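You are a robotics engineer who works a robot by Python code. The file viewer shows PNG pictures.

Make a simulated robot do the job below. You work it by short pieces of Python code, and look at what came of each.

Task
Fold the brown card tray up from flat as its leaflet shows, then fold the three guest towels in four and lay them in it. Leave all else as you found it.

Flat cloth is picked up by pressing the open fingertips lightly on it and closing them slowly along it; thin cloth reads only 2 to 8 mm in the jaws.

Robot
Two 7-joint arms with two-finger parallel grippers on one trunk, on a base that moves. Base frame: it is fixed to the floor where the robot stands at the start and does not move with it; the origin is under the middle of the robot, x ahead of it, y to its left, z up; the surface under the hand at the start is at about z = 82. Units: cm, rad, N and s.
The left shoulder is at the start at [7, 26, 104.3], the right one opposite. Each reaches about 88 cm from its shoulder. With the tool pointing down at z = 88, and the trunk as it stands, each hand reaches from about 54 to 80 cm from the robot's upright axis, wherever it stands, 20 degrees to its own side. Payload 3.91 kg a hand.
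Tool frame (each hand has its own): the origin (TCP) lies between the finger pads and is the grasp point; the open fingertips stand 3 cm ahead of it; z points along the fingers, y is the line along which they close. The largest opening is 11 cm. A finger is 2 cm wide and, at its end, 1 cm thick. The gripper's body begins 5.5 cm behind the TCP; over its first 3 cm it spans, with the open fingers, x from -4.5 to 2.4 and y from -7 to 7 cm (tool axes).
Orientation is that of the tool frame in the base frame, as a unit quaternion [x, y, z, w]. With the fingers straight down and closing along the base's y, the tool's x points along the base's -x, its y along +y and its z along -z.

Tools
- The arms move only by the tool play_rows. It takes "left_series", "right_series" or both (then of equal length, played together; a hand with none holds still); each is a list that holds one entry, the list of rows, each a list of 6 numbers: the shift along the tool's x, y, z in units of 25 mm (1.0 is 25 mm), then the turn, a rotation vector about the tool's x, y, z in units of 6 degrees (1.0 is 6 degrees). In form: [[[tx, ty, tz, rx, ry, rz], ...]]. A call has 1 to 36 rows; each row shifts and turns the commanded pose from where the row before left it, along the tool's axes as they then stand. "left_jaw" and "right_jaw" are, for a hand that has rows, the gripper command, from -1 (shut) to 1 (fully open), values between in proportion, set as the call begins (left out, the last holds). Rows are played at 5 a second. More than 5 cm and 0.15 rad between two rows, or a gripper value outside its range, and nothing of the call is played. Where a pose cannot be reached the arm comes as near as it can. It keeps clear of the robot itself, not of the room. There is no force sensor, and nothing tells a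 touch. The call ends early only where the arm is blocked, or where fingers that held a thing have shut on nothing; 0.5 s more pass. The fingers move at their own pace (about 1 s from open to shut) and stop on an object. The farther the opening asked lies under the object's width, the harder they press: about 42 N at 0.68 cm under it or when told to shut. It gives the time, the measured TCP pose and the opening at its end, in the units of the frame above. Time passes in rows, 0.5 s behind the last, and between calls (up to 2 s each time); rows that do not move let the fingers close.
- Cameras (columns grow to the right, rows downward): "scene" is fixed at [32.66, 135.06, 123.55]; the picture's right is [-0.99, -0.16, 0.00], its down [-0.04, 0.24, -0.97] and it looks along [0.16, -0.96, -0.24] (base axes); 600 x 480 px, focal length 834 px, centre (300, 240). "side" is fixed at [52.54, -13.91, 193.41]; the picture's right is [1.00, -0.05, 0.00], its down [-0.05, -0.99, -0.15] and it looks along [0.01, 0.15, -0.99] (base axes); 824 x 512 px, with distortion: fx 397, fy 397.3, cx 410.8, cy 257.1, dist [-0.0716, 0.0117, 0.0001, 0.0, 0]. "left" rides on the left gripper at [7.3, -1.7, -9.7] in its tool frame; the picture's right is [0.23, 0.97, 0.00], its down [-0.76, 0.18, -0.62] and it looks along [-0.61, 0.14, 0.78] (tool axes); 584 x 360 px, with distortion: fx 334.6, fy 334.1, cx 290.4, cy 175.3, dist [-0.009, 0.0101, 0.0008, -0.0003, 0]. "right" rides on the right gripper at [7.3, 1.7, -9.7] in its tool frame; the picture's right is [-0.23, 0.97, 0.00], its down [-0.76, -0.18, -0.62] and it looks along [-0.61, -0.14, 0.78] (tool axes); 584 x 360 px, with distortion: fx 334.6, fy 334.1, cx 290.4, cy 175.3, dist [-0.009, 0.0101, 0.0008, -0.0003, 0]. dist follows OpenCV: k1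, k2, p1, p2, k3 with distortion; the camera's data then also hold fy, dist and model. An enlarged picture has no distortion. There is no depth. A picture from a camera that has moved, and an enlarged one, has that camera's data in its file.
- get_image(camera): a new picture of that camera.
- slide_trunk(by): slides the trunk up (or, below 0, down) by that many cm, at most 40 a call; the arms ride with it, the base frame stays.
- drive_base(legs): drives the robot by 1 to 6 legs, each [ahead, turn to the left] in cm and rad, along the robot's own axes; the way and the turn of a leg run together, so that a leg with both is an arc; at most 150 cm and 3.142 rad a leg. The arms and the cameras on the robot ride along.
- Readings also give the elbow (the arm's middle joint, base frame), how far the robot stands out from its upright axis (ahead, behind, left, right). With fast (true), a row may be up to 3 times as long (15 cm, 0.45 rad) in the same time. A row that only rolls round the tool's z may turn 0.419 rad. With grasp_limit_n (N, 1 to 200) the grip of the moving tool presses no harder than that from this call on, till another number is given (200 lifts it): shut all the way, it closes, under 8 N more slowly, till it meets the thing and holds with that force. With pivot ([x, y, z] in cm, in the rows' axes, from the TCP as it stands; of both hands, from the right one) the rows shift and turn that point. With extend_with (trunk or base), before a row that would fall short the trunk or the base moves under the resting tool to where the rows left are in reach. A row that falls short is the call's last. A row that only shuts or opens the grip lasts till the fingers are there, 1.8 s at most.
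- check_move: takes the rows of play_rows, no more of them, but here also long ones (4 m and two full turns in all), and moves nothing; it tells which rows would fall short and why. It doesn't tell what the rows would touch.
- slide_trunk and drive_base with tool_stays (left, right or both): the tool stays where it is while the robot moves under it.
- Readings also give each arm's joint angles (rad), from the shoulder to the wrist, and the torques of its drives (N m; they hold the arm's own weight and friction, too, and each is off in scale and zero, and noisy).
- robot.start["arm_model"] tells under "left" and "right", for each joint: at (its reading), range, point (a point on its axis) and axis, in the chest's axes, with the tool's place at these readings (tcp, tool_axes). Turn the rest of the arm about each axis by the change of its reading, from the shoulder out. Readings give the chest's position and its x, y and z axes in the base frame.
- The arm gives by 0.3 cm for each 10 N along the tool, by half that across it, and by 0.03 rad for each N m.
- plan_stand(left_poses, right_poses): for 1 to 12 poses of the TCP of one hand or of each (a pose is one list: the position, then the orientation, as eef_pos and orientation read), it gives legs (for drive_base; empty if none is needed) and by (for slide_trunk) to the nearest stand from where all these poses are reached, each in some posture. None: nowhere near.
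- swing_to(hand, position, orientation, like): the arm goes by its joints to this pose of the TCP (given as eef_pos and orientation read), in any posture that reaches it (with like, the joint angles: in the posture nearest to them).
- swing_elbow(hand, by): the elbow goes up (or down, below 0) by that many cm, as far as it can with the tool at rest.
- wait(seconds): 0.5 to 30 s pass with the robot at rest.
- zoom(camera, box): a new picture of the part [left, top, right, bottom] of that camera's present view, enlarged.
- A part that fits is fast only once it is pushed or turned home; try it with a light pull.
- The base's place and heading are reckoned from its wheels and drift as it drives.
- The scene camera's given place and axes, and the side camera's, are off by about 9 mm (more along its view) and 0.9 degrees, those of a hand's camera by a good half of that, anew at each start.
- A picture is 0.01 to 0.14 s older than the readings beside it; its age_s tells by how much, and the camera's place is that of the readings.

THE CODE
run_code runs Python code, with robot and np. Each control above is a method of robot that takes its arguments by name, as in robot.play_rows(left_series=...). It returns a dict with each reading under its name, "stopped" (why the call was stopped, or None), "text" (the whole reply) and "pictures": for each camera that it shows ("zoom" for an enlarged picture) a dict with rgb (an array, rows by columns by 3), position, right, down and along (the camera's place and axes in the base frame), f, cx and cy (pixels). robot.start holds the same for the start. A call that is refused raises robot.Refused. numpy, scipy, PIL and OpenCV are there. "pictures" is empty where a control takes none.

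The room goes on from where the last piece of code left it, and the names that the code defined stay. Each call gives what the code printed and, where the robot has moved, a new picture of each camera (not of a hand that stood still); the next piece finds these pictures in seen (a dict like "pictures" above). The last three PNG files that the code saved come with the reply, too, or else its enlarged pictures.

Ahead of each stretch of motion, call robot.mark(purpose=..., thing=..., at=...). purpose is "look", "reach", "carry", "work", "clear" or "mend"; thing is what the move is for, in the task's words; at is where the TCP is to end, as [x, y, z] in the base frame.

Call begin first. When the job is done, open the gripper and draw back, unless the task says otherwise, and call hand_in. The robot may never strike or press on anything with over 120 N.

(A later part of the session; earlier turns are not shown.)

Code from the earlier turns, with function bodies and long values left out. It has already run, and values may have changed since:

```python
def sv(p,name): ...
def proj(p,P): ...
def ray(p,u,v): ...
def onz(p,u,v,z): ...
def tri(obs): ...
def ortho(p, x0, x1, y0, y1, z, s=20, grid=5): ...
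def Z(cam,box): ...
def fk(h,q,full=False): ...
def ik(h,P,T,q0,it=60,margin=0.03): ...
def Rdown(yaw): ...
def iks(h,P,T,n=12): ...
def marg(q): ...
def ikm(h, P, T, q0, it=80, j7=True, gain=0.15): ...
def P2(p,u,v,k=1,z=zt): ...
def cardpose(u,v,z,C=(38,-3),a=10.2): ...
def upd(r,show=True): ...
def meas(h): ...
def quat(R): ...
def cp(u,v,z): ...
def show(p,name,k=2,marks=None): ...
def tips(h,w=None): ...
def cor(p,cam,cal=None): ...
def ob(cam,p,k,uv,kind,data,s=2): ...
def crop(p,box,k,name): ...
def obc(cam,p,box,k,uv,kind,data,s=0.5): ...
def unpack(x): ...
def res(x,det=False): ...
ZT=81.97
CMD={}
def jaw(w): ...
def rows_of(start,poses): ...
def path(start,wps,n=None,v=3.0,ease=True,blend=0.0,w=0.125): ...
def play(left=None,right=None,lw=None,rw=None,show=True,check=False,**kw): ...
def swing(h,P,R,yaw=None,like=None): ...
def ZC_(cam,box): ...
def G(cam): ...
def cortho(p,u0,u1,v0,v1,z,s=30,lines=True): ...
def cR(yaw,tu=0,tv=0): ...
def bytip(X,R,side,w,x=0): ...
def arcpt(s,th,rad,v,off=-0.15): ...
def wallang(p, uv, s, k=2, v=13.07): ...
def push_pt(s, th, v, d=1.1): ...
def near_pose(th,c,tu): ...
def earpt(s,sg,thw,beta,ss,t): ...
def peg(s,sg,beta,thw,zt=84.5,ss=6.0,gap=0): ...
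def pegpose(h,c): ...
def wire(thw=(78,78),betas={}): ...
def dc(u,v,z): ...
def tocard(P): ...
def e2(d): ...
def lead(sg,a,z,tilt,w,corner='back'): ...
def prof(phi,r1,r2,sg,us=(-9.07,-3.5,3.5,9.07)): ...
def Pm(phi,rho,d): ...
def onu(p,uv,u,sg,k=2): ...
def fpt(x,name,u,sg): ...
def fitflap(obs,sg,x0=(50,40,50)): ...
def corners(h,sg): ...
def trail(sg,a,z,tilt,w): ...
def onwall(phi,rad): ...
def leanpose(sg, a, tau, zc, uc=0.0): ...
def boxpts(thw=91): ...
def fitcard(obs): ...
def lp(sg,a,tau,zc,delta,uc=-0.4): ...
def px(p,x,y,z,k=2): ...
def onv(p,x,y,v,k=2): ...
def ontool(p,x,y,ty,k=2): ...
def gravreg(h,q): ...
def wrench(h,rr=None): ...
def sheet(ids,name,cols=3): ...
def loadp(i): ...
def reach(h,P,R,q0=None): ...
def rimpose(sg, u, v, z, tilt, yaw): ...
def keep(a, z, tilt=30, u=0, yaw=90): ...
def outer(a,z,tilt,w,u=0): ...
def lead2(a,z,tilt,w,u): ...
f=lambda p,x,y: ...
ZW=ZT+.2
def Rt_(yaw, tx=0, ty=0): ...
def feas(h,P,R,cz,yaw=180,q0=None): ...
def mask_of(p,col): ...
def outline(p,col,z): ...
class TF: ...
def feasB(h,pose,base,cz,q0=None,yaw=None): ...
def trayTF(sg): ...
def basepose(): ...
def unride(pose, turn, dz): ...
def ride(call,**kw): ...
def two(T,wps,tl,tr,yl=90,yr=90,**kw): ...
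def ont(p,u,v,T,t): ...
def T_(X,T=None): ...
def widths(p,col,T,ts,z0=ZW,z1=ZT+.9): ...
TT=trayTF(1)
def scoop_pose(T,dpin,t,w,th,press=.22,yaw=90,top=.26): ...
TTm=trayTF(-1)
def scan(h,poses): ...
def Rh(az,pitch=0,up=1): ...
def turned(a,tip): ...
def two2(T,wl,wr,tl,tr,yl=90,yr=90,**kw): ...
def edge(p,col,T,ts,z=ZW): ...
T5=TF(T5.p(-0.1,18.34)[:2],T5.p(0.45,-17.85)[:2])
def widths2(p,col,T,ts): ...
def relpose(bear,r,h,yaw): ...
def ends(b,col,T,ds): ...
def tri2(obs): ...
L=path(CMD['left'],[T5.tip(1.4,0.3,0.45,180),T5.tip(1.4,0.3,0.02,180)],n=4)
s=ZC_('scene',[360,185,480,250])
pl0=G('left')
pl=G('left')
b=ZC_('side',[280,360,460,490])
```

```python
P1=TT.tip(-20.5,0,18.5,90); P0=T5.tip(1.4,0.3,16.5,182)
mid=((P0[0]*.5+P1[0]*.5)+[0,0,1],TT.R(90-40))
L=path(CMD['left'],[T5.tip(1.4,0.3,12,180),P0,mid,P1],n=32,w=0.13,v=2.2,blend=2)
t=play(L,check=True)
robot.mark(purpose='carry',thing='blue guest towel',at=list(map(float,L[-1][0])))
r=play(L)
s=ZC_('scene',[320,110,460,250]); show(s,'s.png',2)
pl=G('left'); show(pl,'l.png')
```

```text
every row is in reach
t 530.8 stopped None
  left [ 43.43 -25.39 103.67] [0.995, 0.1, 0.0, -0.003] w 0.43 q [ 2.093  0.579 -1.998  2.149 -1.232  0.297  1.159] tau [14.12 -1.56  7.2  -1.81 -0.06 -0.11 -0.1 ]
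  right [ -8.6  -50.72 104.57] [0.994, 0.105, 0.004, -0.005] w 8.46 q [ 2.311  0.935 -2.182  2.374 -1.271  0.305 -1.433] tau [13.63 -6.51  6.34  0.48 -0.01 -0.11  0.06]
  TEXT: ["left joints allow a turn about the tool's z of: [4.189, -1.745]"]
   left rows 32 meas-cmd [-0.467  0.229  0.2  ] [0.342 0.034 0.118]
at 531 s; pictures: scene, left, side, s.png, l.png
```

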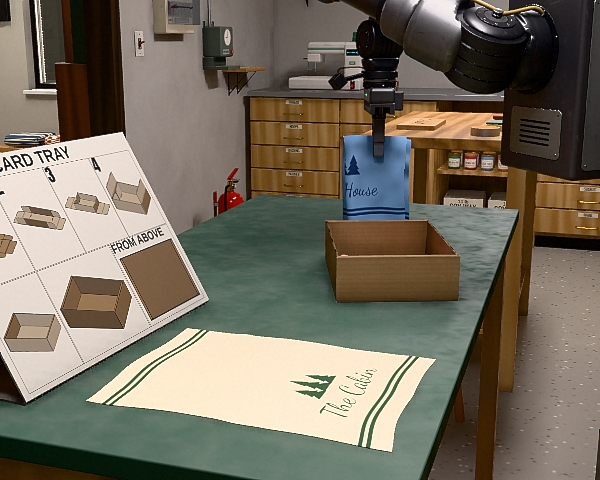

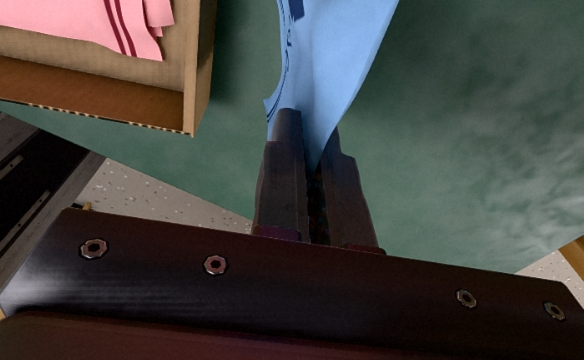

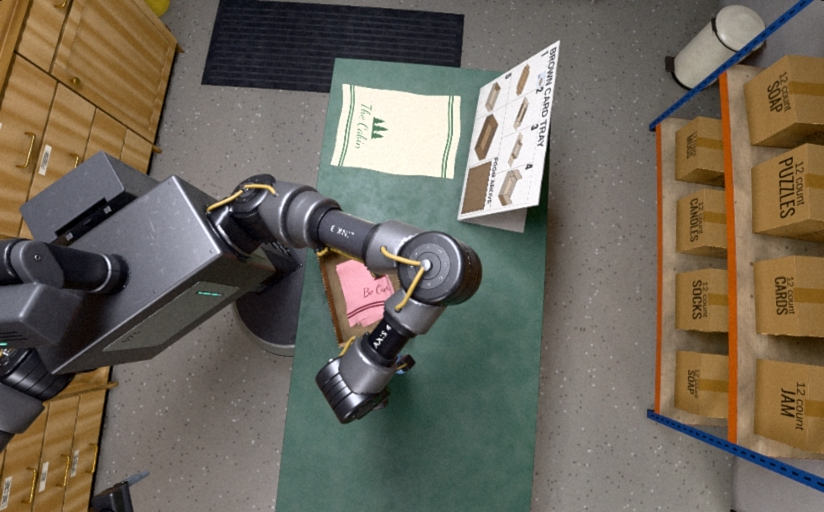

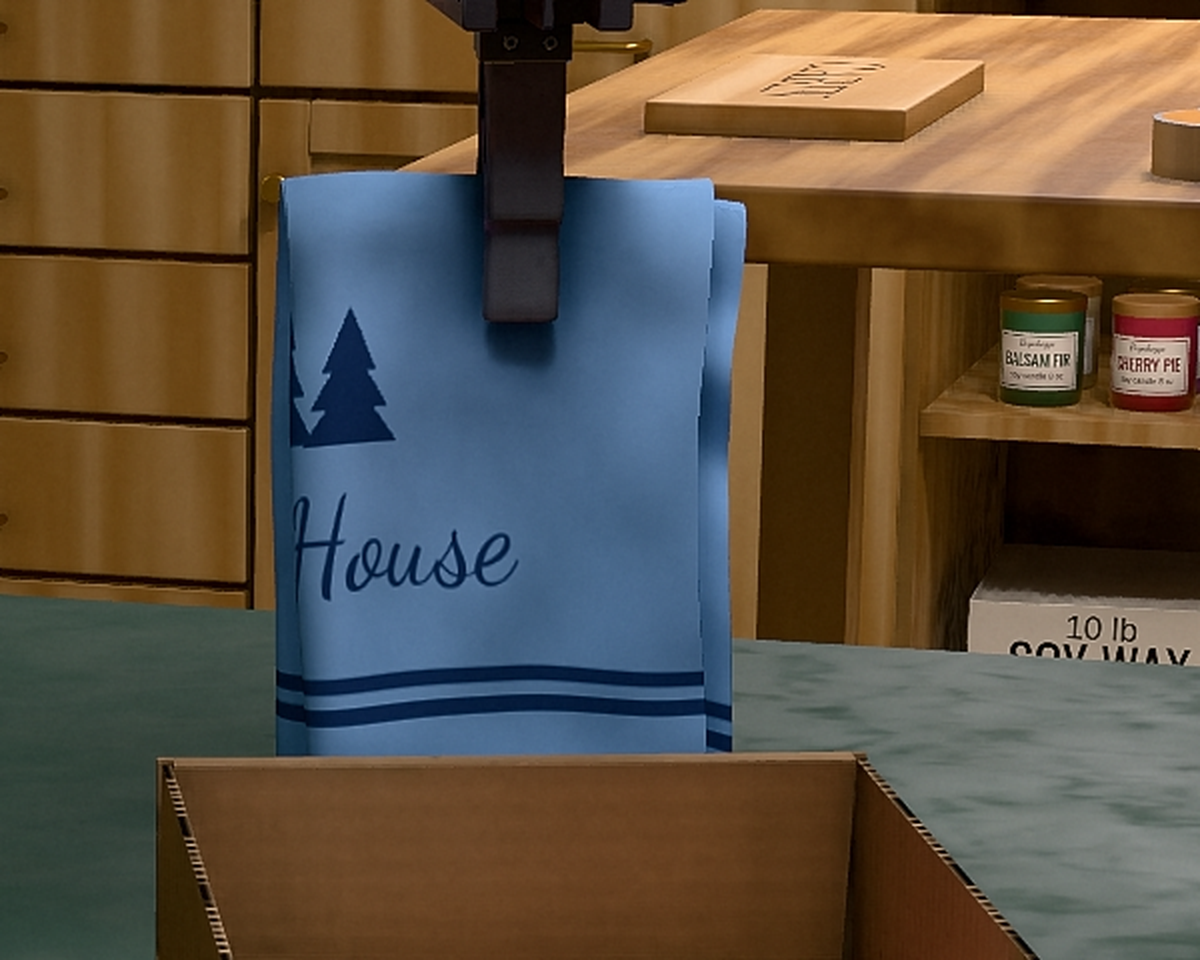

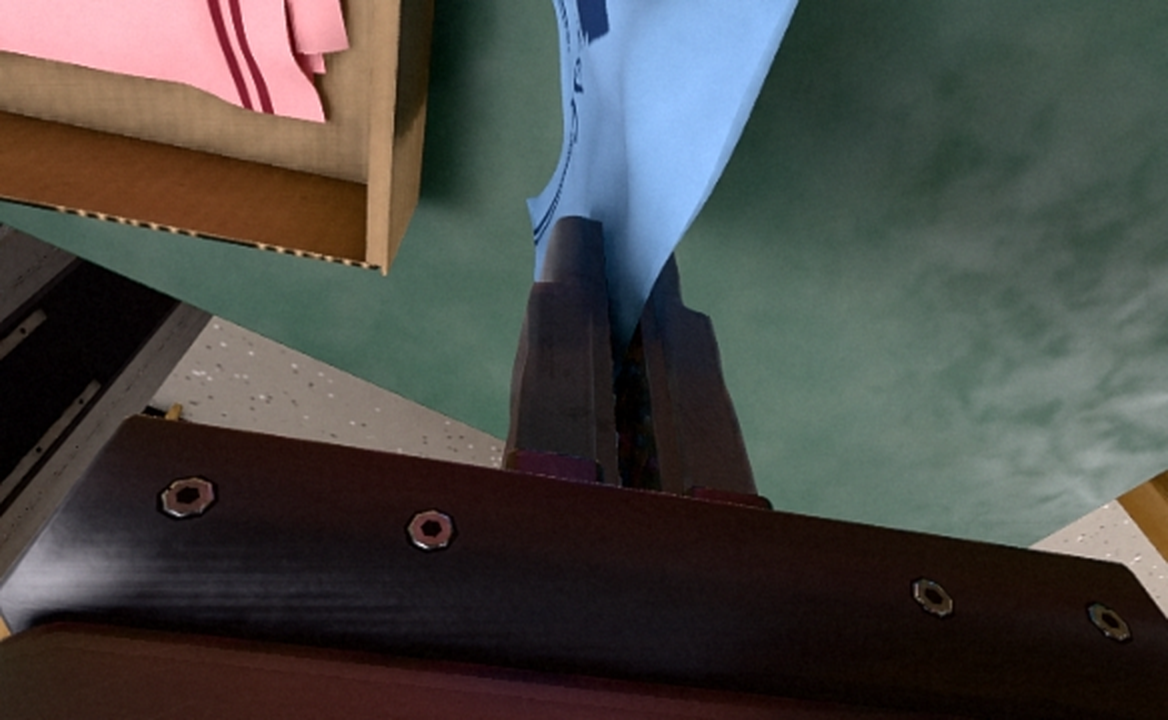

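```python
robot.mark(purpose='carry',thing='blue guest towel',at=list(map(float,TT.tip(4.2,0,3.1,90,-12)[0])))
r=ride(robot.drive_base,legs=[[0,float(np.radians(34.5))]],tool_stays='left')
print(TT.inv(meas('left')[0]))
wp=[TT.tip(-13.5,0,17,90),TT.tip(-8.5,0,15.2,90),TT.tip(-5,0,12,90),TT.tip(-2.2,0,8.8,90,-3),TT.tip(0.7,0,5.9,90,-7),TT.tip(4.2,0,3.1,90,-12)]
L=path(CMD['left'],wp,n=22,blend=1.5)
t=play(L,check=True)
if t.startswith('every'):
    r=play(L)
    pl=G('left'); show(pl,'l.png')
    b=ZC_('side',[305,225,425,355]); show(b,'b.png',2)
```

```text
t 537.0 stopped None
  left [ 43.62 -25.11 103.63] [0.995, 0.104, 0.001, -0.002] w 0.43 q [ 2.018 -0.208 -1.953  1.407 -1.169  0.508  0.663] tau [16.71  4.5   6.65 -2.94 -0.11 -0.07 -0.05]
  right [ 21.99 -46.54 104.54] [0.916, 0.4, 0.005, -0.006] w 8.46 q [ 2.3    0.944 -2.166  2.375 -1.279  0.3   -1.435] tau [13.13 -5.91  6.25  0.3   0.14 -0.05  0.01]
[-0.17, 0.37, -0.39] [0.03, -0.03, 121.22]
[-19.947   0.171]
every row is in reach
t 541.9 stopped None
  left [38.39 -0.45 88.37] [0.99, 0.098, 0.01, 0.099] w 0.43 q [ 1.691  0.382 -2.084  2.416 -1.04  -0.426  0.929] tau [13.52 -0.18  6.04  1.82  0.33 -0.27 -0.1 ]
  right [ 21.98 -46.53 104.53] [0.916, 0.4, 0.005, -0.006] w 8.46 q [ 2.3    0.944 -2.166  2.375 -1.279  0.3   -1.435] tau [14.02 -6.55  6.37  0.57  0.03 -0.1   0.05]
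  TEXT: ["left joints allow a turn about the tool's z of: [3.84, -2.094]"]
   left rows 22 meas-cmd [-0.519  0.341  0.366] [ 0.57   0.091 -0.051]
at 542 s; pictures: scene, right, left, side, l.png, b.png
```

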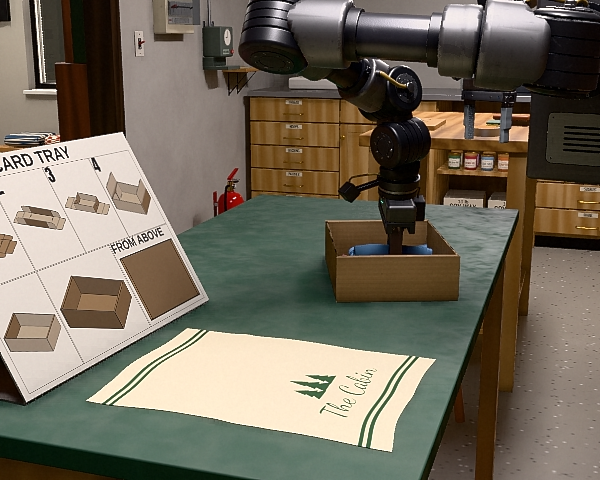

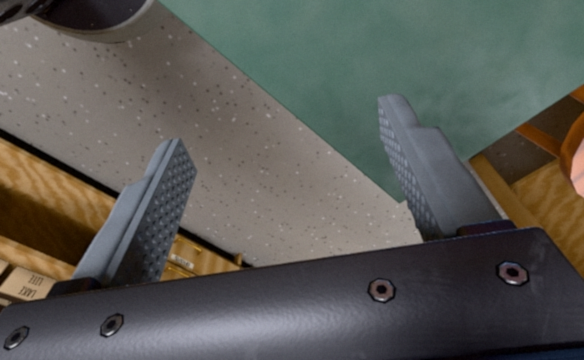

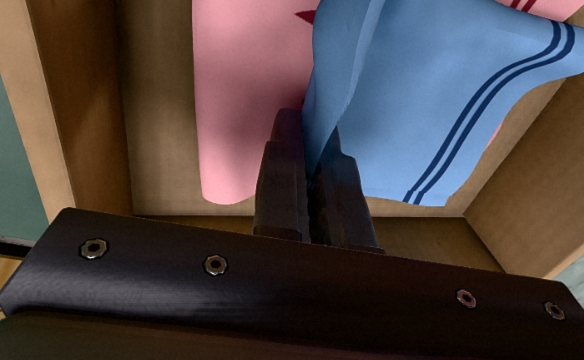

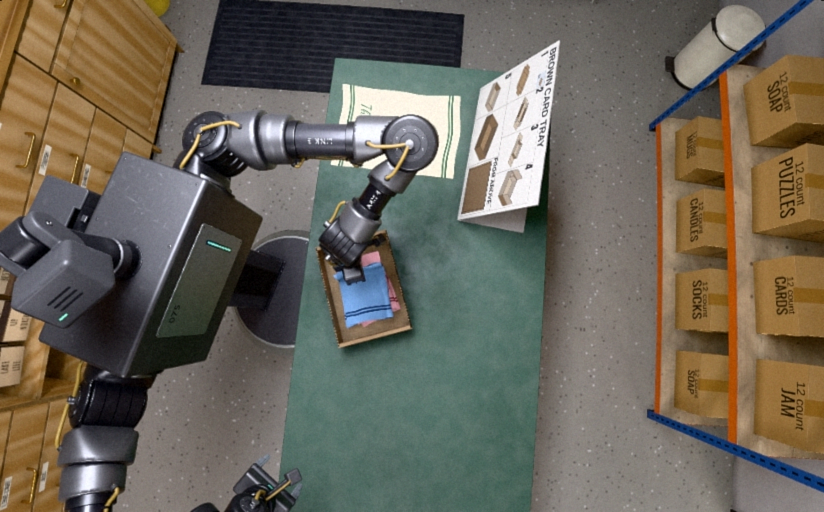

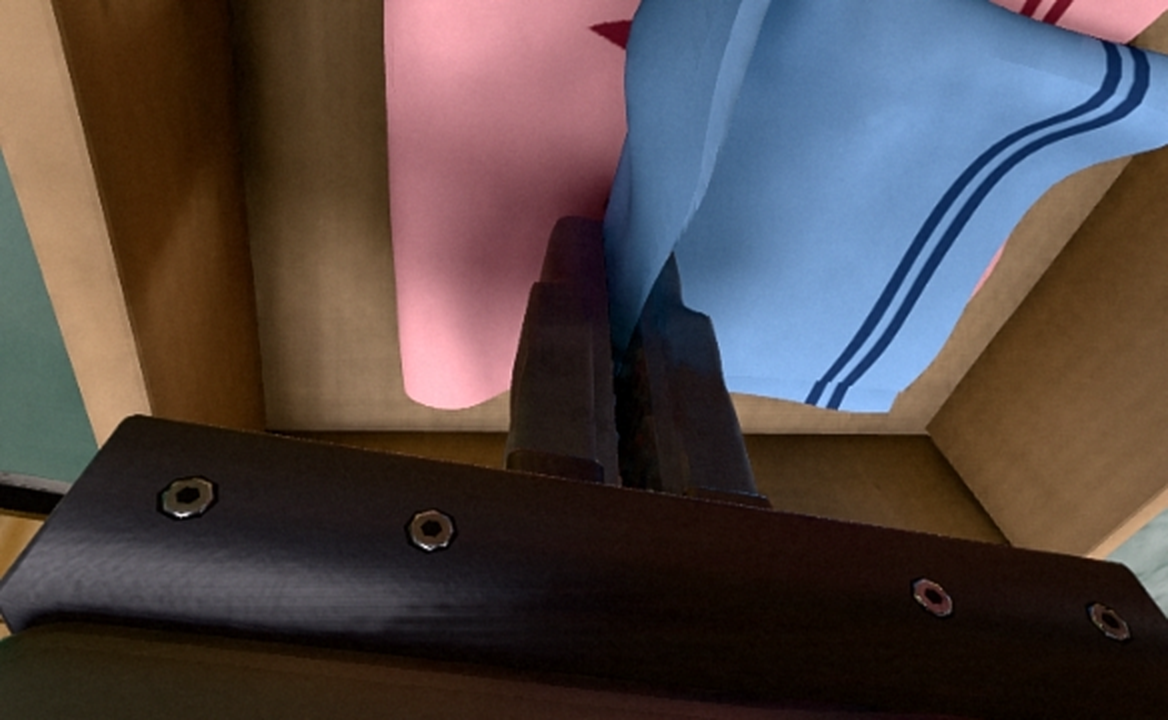

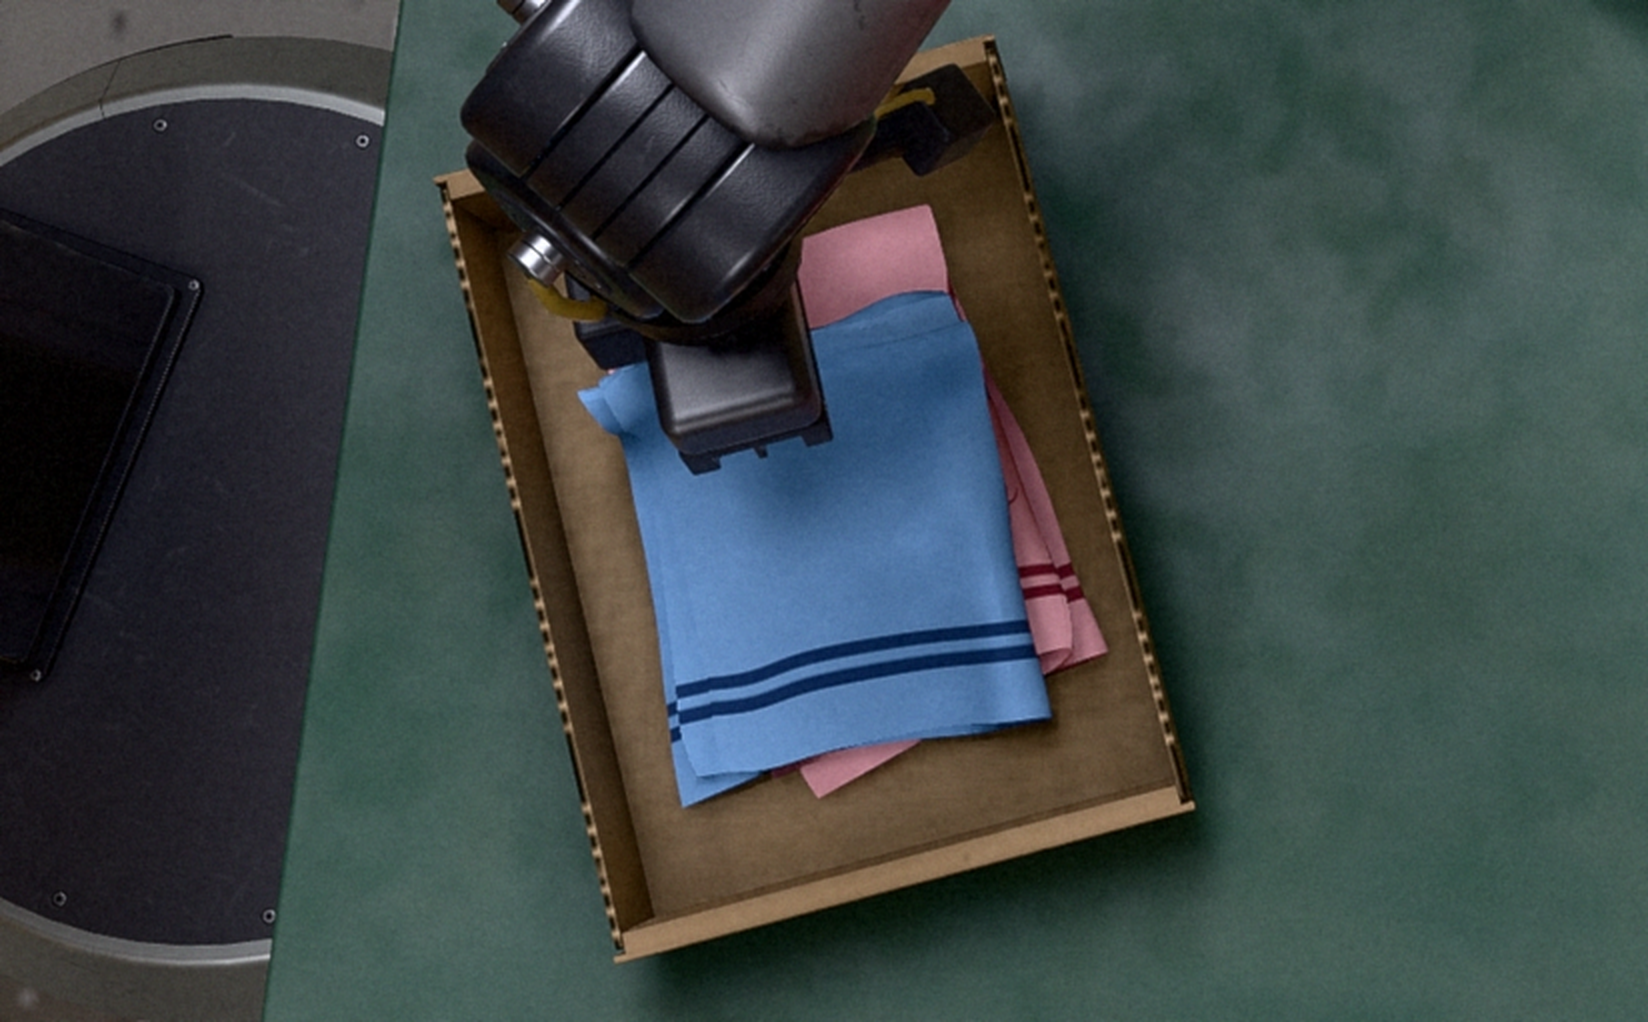

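```python
robot.mark(purpose='clear',thing='blue guest towel',at=list(map(float,CMD['left'][0])))
r=play([TT.tip(4.2,0,2.8,90,-12)],lw=10)
pl=G('left'); show(pl,'l.png')
b=ZC_('side',[305,225,425,355]); show(b,'b.png',1)
c=ZC_('side',[315,55,570,240]); show(c,'c.png',2)
```

```text
t 543.1 stopped None
  left [38.42 -0.5  88.06] [0.99, 0.098, 0.01, 0.102] w 10.04 q [ 1.681  0.386 -2.086  2.41  -1.038 -0.44   0.916] tau [14.23  0.51  6.19  1.9   0.18 -0.13 -0.04]
  right [ 21.98 -46.54 104.52] [0.916, 0.4, 0.005, -0.006] w 8.46 q [ 2.3    0.944 -2.166  2.375 -1.279  0.3   -1.435] tau [13.61 -6.26  6.41  0.54  0.04 -0.1   0.04]
  TEXT: ["left joints allow a turn about the tool's z of: [3.84, -2.094]"]
   left rows 1 meas-cmd [-0.489  0.291  0.356] [ 0.229  0.057 -0.054]
at 543 s; pictures: scene, left, side, l.png, b.png, c.png
```

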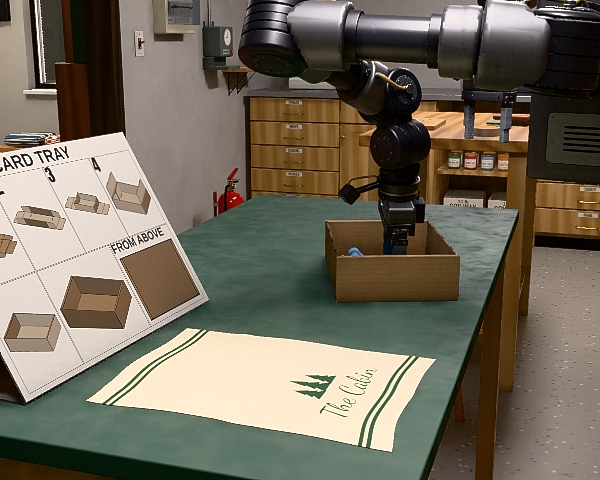

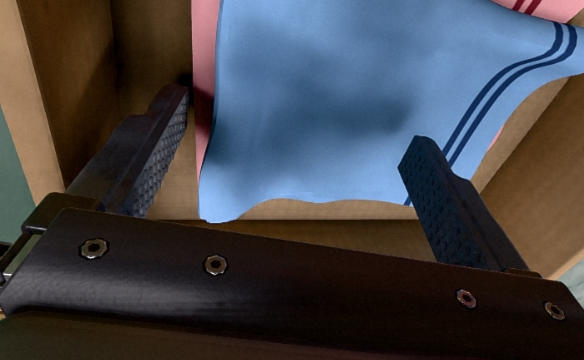

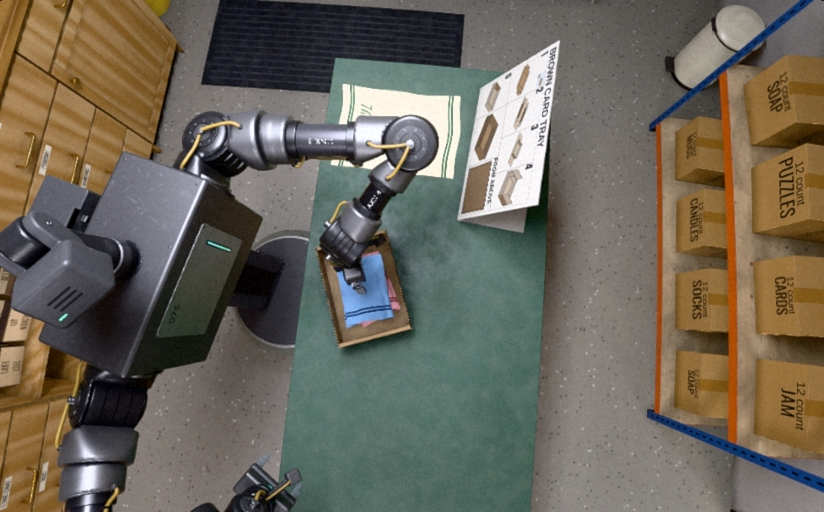

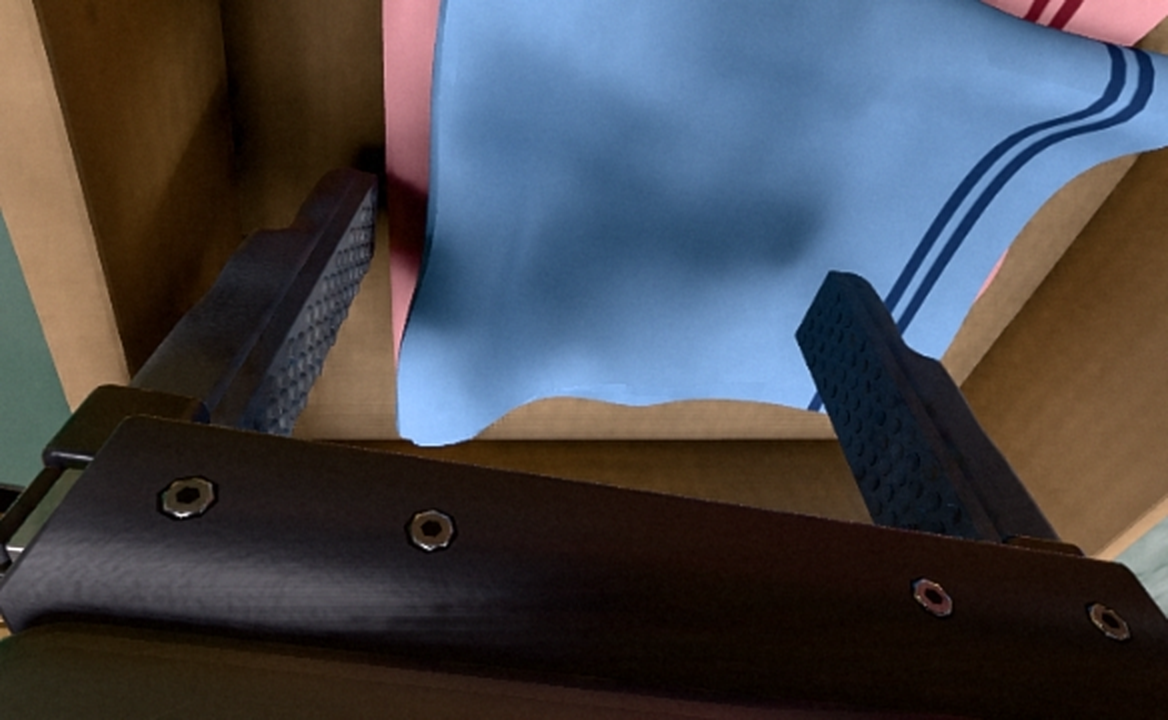

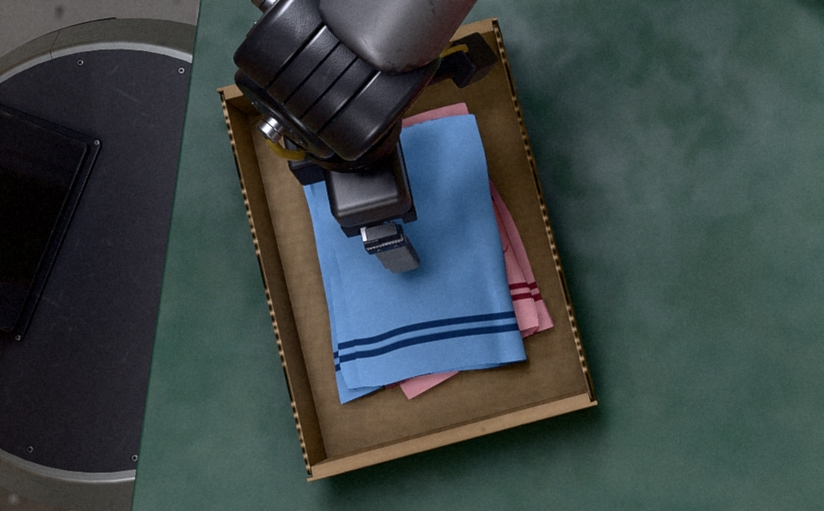

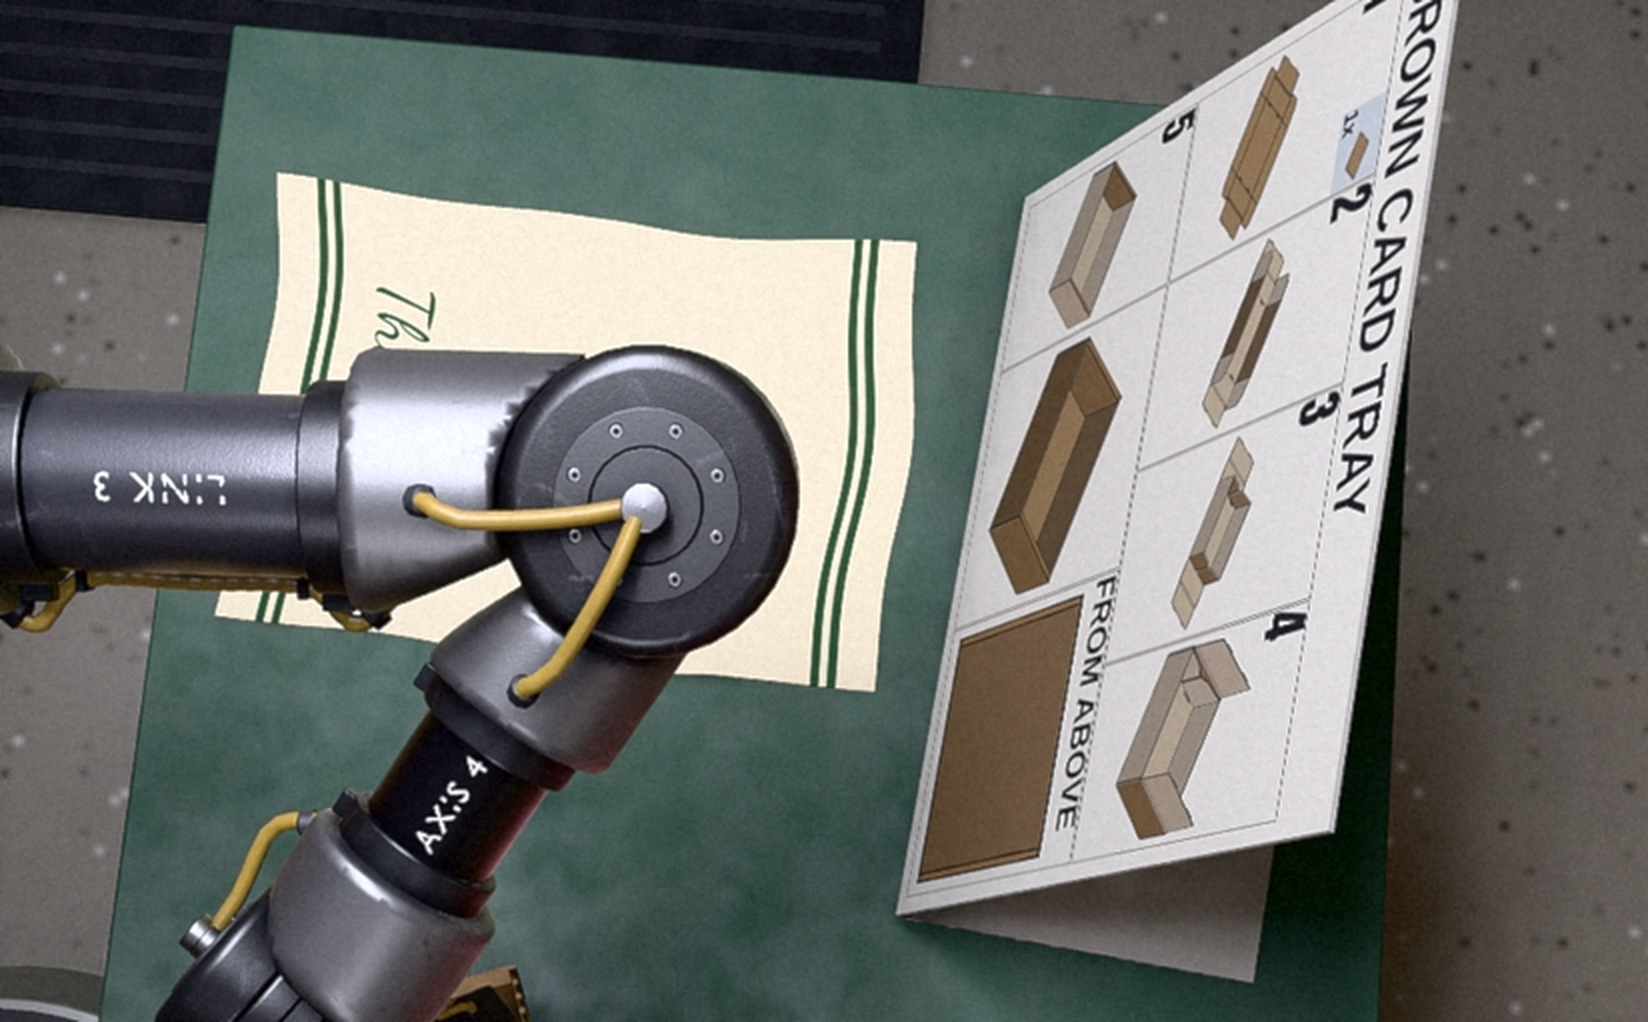

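```python
A6=onz(c,216/2,616/2,ZW)[:2]; B6=onz(c,875/2,691/2,ZW)[:2]; T6=TF(A6,B6); print(A6,B6,T6.a)
for nm,uv,z in [('farL',(916,243),ZW),('nearL',(277,173),ZW),('foot0',(897,916),ZT),('foot1',(1025,199),ZT),('tbl0',(234,27),ZT),('tbl1',(100,1010),ZT)]:
    print(nm,T6.inv(onz(c,uv[0]/2,uv[1]/2,z)).round(1))
print('leaf top',T6.inv([81.6,8.6]).round(1),'tray',[T6.inv(TT.p(13.4,t)).round(1) for t in (10,-10)])
WP=[(1.6,0,1.5),(1.6,8,0),(-10.5,11,3),(-5,10.5,3),(0,6.5,3),(3.2,1.8,2),(3.2,8,2)]
for hd in (38,42,46,50):
    for h,t,yaw in (('left',16.3,90),('right',-16.0,270)):
        q=None;o=[]
        for d,hh,a in WP:
            m,q=feasB(h,T6.tip(d,t,hh,yaw,a),(0,0.1,hd),121.2,q0=q); o.append(round(float(m),2))
        print(hd,h,o)
    print('   mid',[round(float(feasB('right',P,(0,.1,hd),121.2)[0]),2) for P in (T6.tip(-5,0,0,180),T6.tip(1,0,0,180),T6.tip(1,0,17,180),TTm.tip(-20,0,18.5,270))])
for hd in (2,7,12,17):
    q=None;o=[]
    for v,hh,tl in [(-20,18.5,0),(-13.5,17,0),(-5,12,0),(-2,9,-3),(4.2,4,-12),(4,13,0)]:
        m,q=feasB('right',TTm.tip(v,0,hh,270,tl),(0,.1,hd),121.2,q0=q); o.append(round(float(m),2))
    print('lay',hd,o)
```

```text
[31.281 31.568] [66.881 25.044] 79.61495105421392
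farL [ 26.3 -17.7]
nearL [26.3 18.6]
foot0 [-12.3 -20.6]
foot1 [ 29.8 -23.5]
tbl0 [35.1 22.4]
tbl1 [-22.4  21. ]
leaf top [-13.5 -35.5] tray [array([-26.2,  17.2]), array([-18.8,  -1.4])]
38 left [0.4, 0.43, 0.22, 0.32, 0.41, 0.41, 0.41]
38 right [0.1, 0.08, 0.21, 0.19, 0.17, 0.06, 0.08]
   mid [0.41, 0.39, 0.39, 0.19]
42 left [0.37, 0.39, 0.16, 0.25, 0.33, 0.38, 0.39]
42 right [0.15, 0.15, 0.22, 0.21, 0.18, 0.14, 0.15]
   mid [0.41, 0.4, 0.38, 0.13]
46 left [0.29, 0.31, 0.1, 0.19, 0.26, 0.3, 0.31]
46 right [0.16, 0.17, 0.24, 0.22, 0.19, 0.16, 0.17]
   mid [0.41, 0.4, 0.38, 0.06]
50 left [0.21, 0.23, 0.04, 0.12, 0.18, 0.22, 0.23]
50 right [0.18, 0.19, 0.25, 0.24, 0.21, 0.18, 0.19]
   mid [0.4, 0.4, 0.36, -1.0]
lay 2 [0.05, 0.2, 0.38, 0.41, 0.38, 0.32]
lay 7 [0.13, 0.28, 0.37, 0.32, 0.29, 0.23]
lay 12 [0.21, 0.36, 0.28, 0.23, 0.21, 0.15]
lay 17 [0.3, 0.37, 0.2, 0.15, 0.13, 0.06]
at 543 s; pictures: none, as the robot has not moved
```

```python
turn=42-np.degrees(basepose()[1]); print(turn)
pL=relpose(6,45.5,14,T6.a+90-42); pR=relpose(-25,58,18,T6.a+270-42)
L=path(CMD['left'],[TT.tip(4.5,0,11,90,-4),pL],n=17,blend=2.5,w=0.14)
R=path(CMD['right'],[pR],n=17)
t=play(L,R,check=True)
if t.startswith('every'):
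    robot.mark(purpose='reach',thing='cream guest towel',at=list(map(float,T6.tip(1.6,16.2,3,90)[0])))
    r=play(L,R)
    r=ride(robot.drive_base,legs=[[0,float(np.radians(turn))]])
    b=ZC_('side',[305,225,425,355]); show(b,'b.png',1)
    pl=G('left'); pr=G('right'); show(pl,'l.png'); show(pr,'r.png')
    print(T6.inv(CMD['left'][0]),T6.inv(CMD['right'][0]))
```

```text
64.34535401010211
every row is in reach
t 546.7 stopped None
  left [ 43.03 -12.17  99.26] [0.794, -0.608, -0.002, 0.0] w 10.04 q [ 1.988  0.101 -1.981  1.951 -1.084  0.26  -0.656] tau [15.2   1.96  7.24 -1.57  0.1  -0.19 -0.04]
  right [ 38.8  -42.24 102.58] [0.61, 0.792, 0.003, -0.004] w 8.46 q [ 2.091  0.508 -2.155  1.85  -1.14   0.356 -2.508] tau [20.69 -0.22  7.15 -0.18  0.1  -0.01  0.02]
  TEXT: ["left joints allow a turn about the tool's z of: [2.443, -3.665]", "right joints allow a turn about the tool's z of: [5.585, -0.524]"]
   left rows 17 meas-cmd [-0.461  0.265  0.29 ] [ 0.139  0.182 -0.155]
   right rows 17 meas-cmd [-0.33   0.046 -0.39 ] [ 0.552  0.156 -0.477]
t 550.1 stopped None
  left [29.34 33.65 99.27] [0.996, -0.086, -0.002, -0.003] w 10.04 q [ 1.99   0.096 -1.979  1.953 -1.089  0.257 -0.649] tau [15.08  2.54  7.19 -1.5   0.01 -0.17 -0.04]
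  right [ 54.75  17.09 102.58] [0.091, 0.996, 0.001, -0.006] w 8.46 q [ 2.089  0.51  -2.154  1.85  -1.14   0.356 -2.506] tau [21.35 -0.61  7.09  0.34  0.16 -0.08  0.05]
[-0.06, -0.41, 0.733] [0.09, -0.06, 121.24]
[ 2.079 20.009] [-9.704 -7.728]
at 550 s; pictures: scene, right, left, side, b.png, l.png, r.png
```

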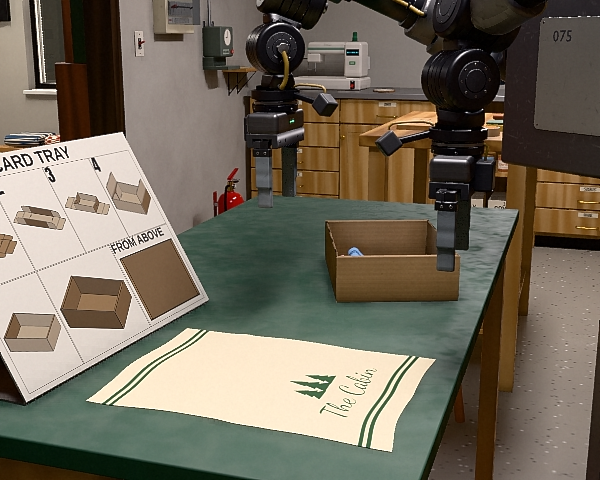

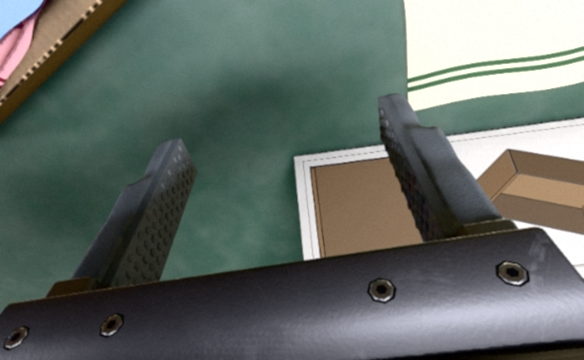

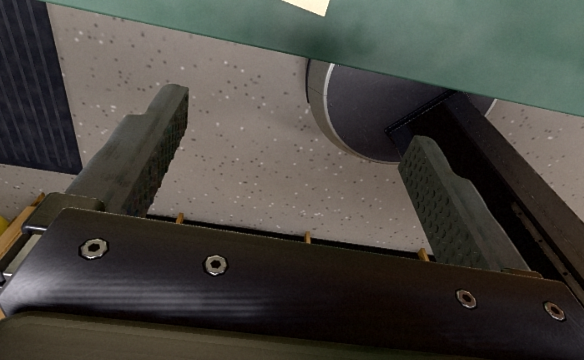

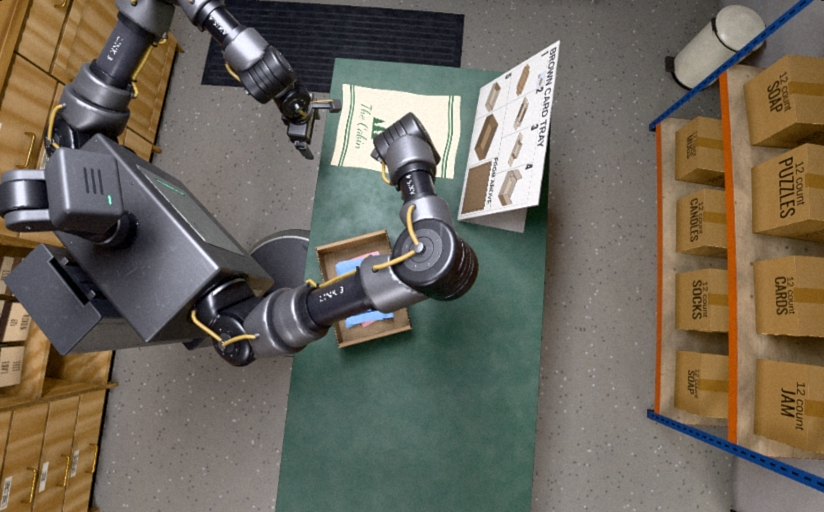

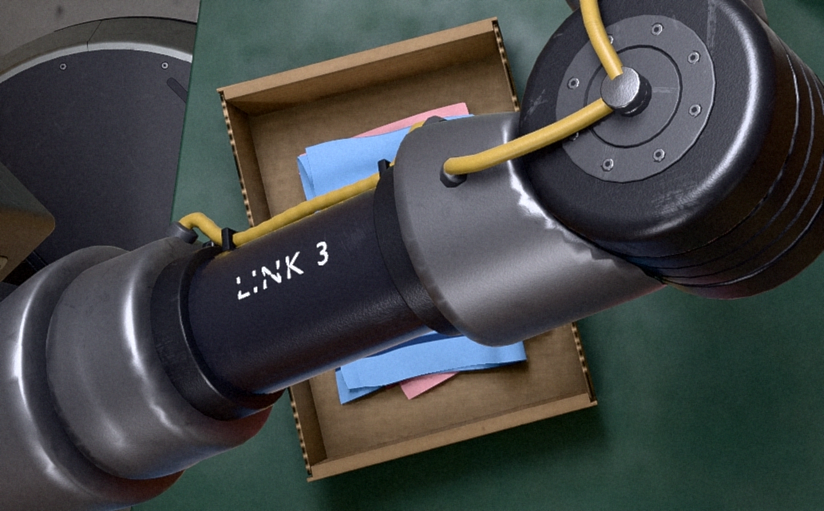

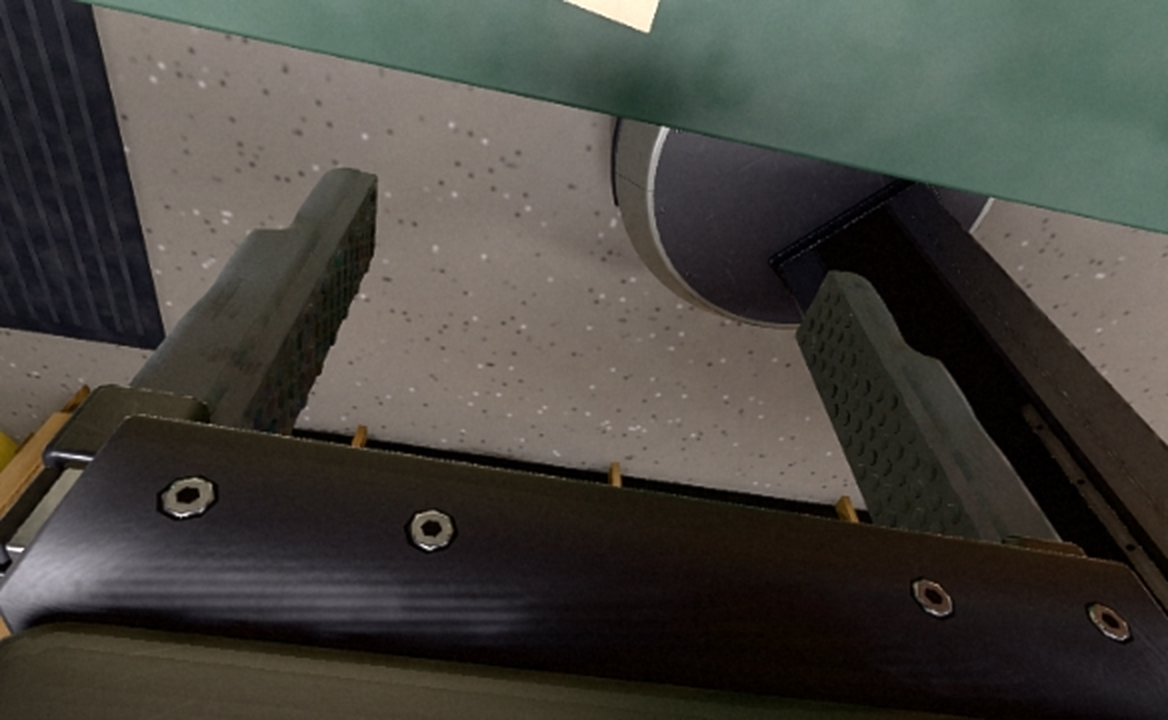

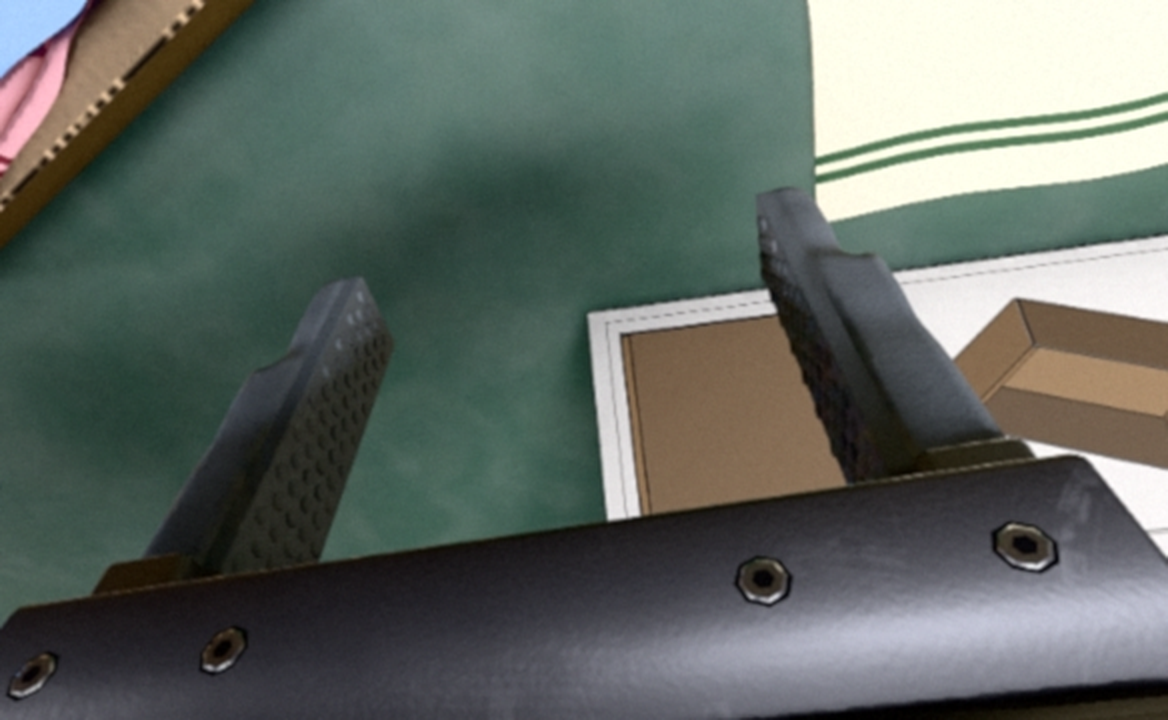

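```python
a=T6.inv(onz(pl,649/2,32/2,ZW)); print('left corner',a)
print('right edge',[T6.inv(onz(pr,u/2,v/2,ZW)).round(2) for u,v in [(809,20),(815,150),(832,222),(1000,190)]],'foot',T6.inv(onz(pr,589/2,313/2,ZT)).round(2),T6.inv(onz(pr,1160/2,237/2,ZT)).round(2))
e1=T6.inv(onz(pr,815/2,150/2,ZW)); e2=T6.inv(onz(pr,832/2,222/2,ZW))
T6=TF(T6.p(*a)[:2],T6.p(e1[0],e2[1])[:2]); print(T6.a,T6.o)
L=path(CMD['left'],[T6.tip(1.3,16.4,2.3,90,1.5)],n=12)
R=path(CMD['right'],[T6.tip(0.5,-15,8,270,1.5),T6.tip(1.3,-16.3,2.8,270,1.5)],n=12,blend=2)
t=play(L,R,check=True)
if t.startswith('every'):
    robot.mark(purpose='reach',thing='cream guest towel',at=list(map(float,R[-1][0])))
    r=play(L,R,lw=3.4,rw=3.4)
    pl=G('left'); pr=G('right')
    for h in ('left','right'):
        P,Rr=meas(h); print(h,T6.inv(P+3*Rr[:,2]).round(2))
    show(pl,'l.png',marks=[T6.p(0,t,.2) for t in (12,14,16,18.1)]); show(pr,'r.png',marks=[T6.p(0,-t,.2) for t in (12,14,16,18.1)])
```

```text
left corner [ 0.21  18.641]
right edge [array([-0.03, -8.14]), array([  0.11, -13.85]), array([  0.88, -17.8 ]), array([  8.79, -17.88])] foot [-12.12 -20.56] [ 17.22 -22.55]
79.46147258561231 [48.697 28.541]
every row is in reach
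t 553.7 stopped None
  left [32.27 32.48 87.54] [0.996, -0.092, -0.002, -0.009] w 4.93 q [ 1.744 -0.031 -2.101  1.747 -1.033  0.073 -0.74 ] tau [16.54  1.11  7.2  -0.59 -0.09 -0.06 -0.11]
  right [64.63 26.55 87.39] [0.095, 0.995, 0.013, -0.005] w 3.38 q [ 1.696  0.234 -2.316  1.058 -0.946  0.445 -2.859] tau [27.42  1.01  4.87 -0.77  0.06 -0.09  0.07]
  TEXT: ["left joints allow a turn about the tool's z of: [2.443, -3.84]", "right joints allow a turn about the tool's z of: [6.283, -0.349]"]
   left rows 12 meas-cmd [-0.527 -0.261  0.271] [-0.427  0.408 -0.012]
   right rows 12 meas-cmd [-0.316 -0.21  -0.379] [ 0.063  0.713 -0.36 ]
left [ 0.92 16.89]
right [  1.03 -15.99]
at 554 s; pictures: scene, right, left, side, l.png, r.png
```

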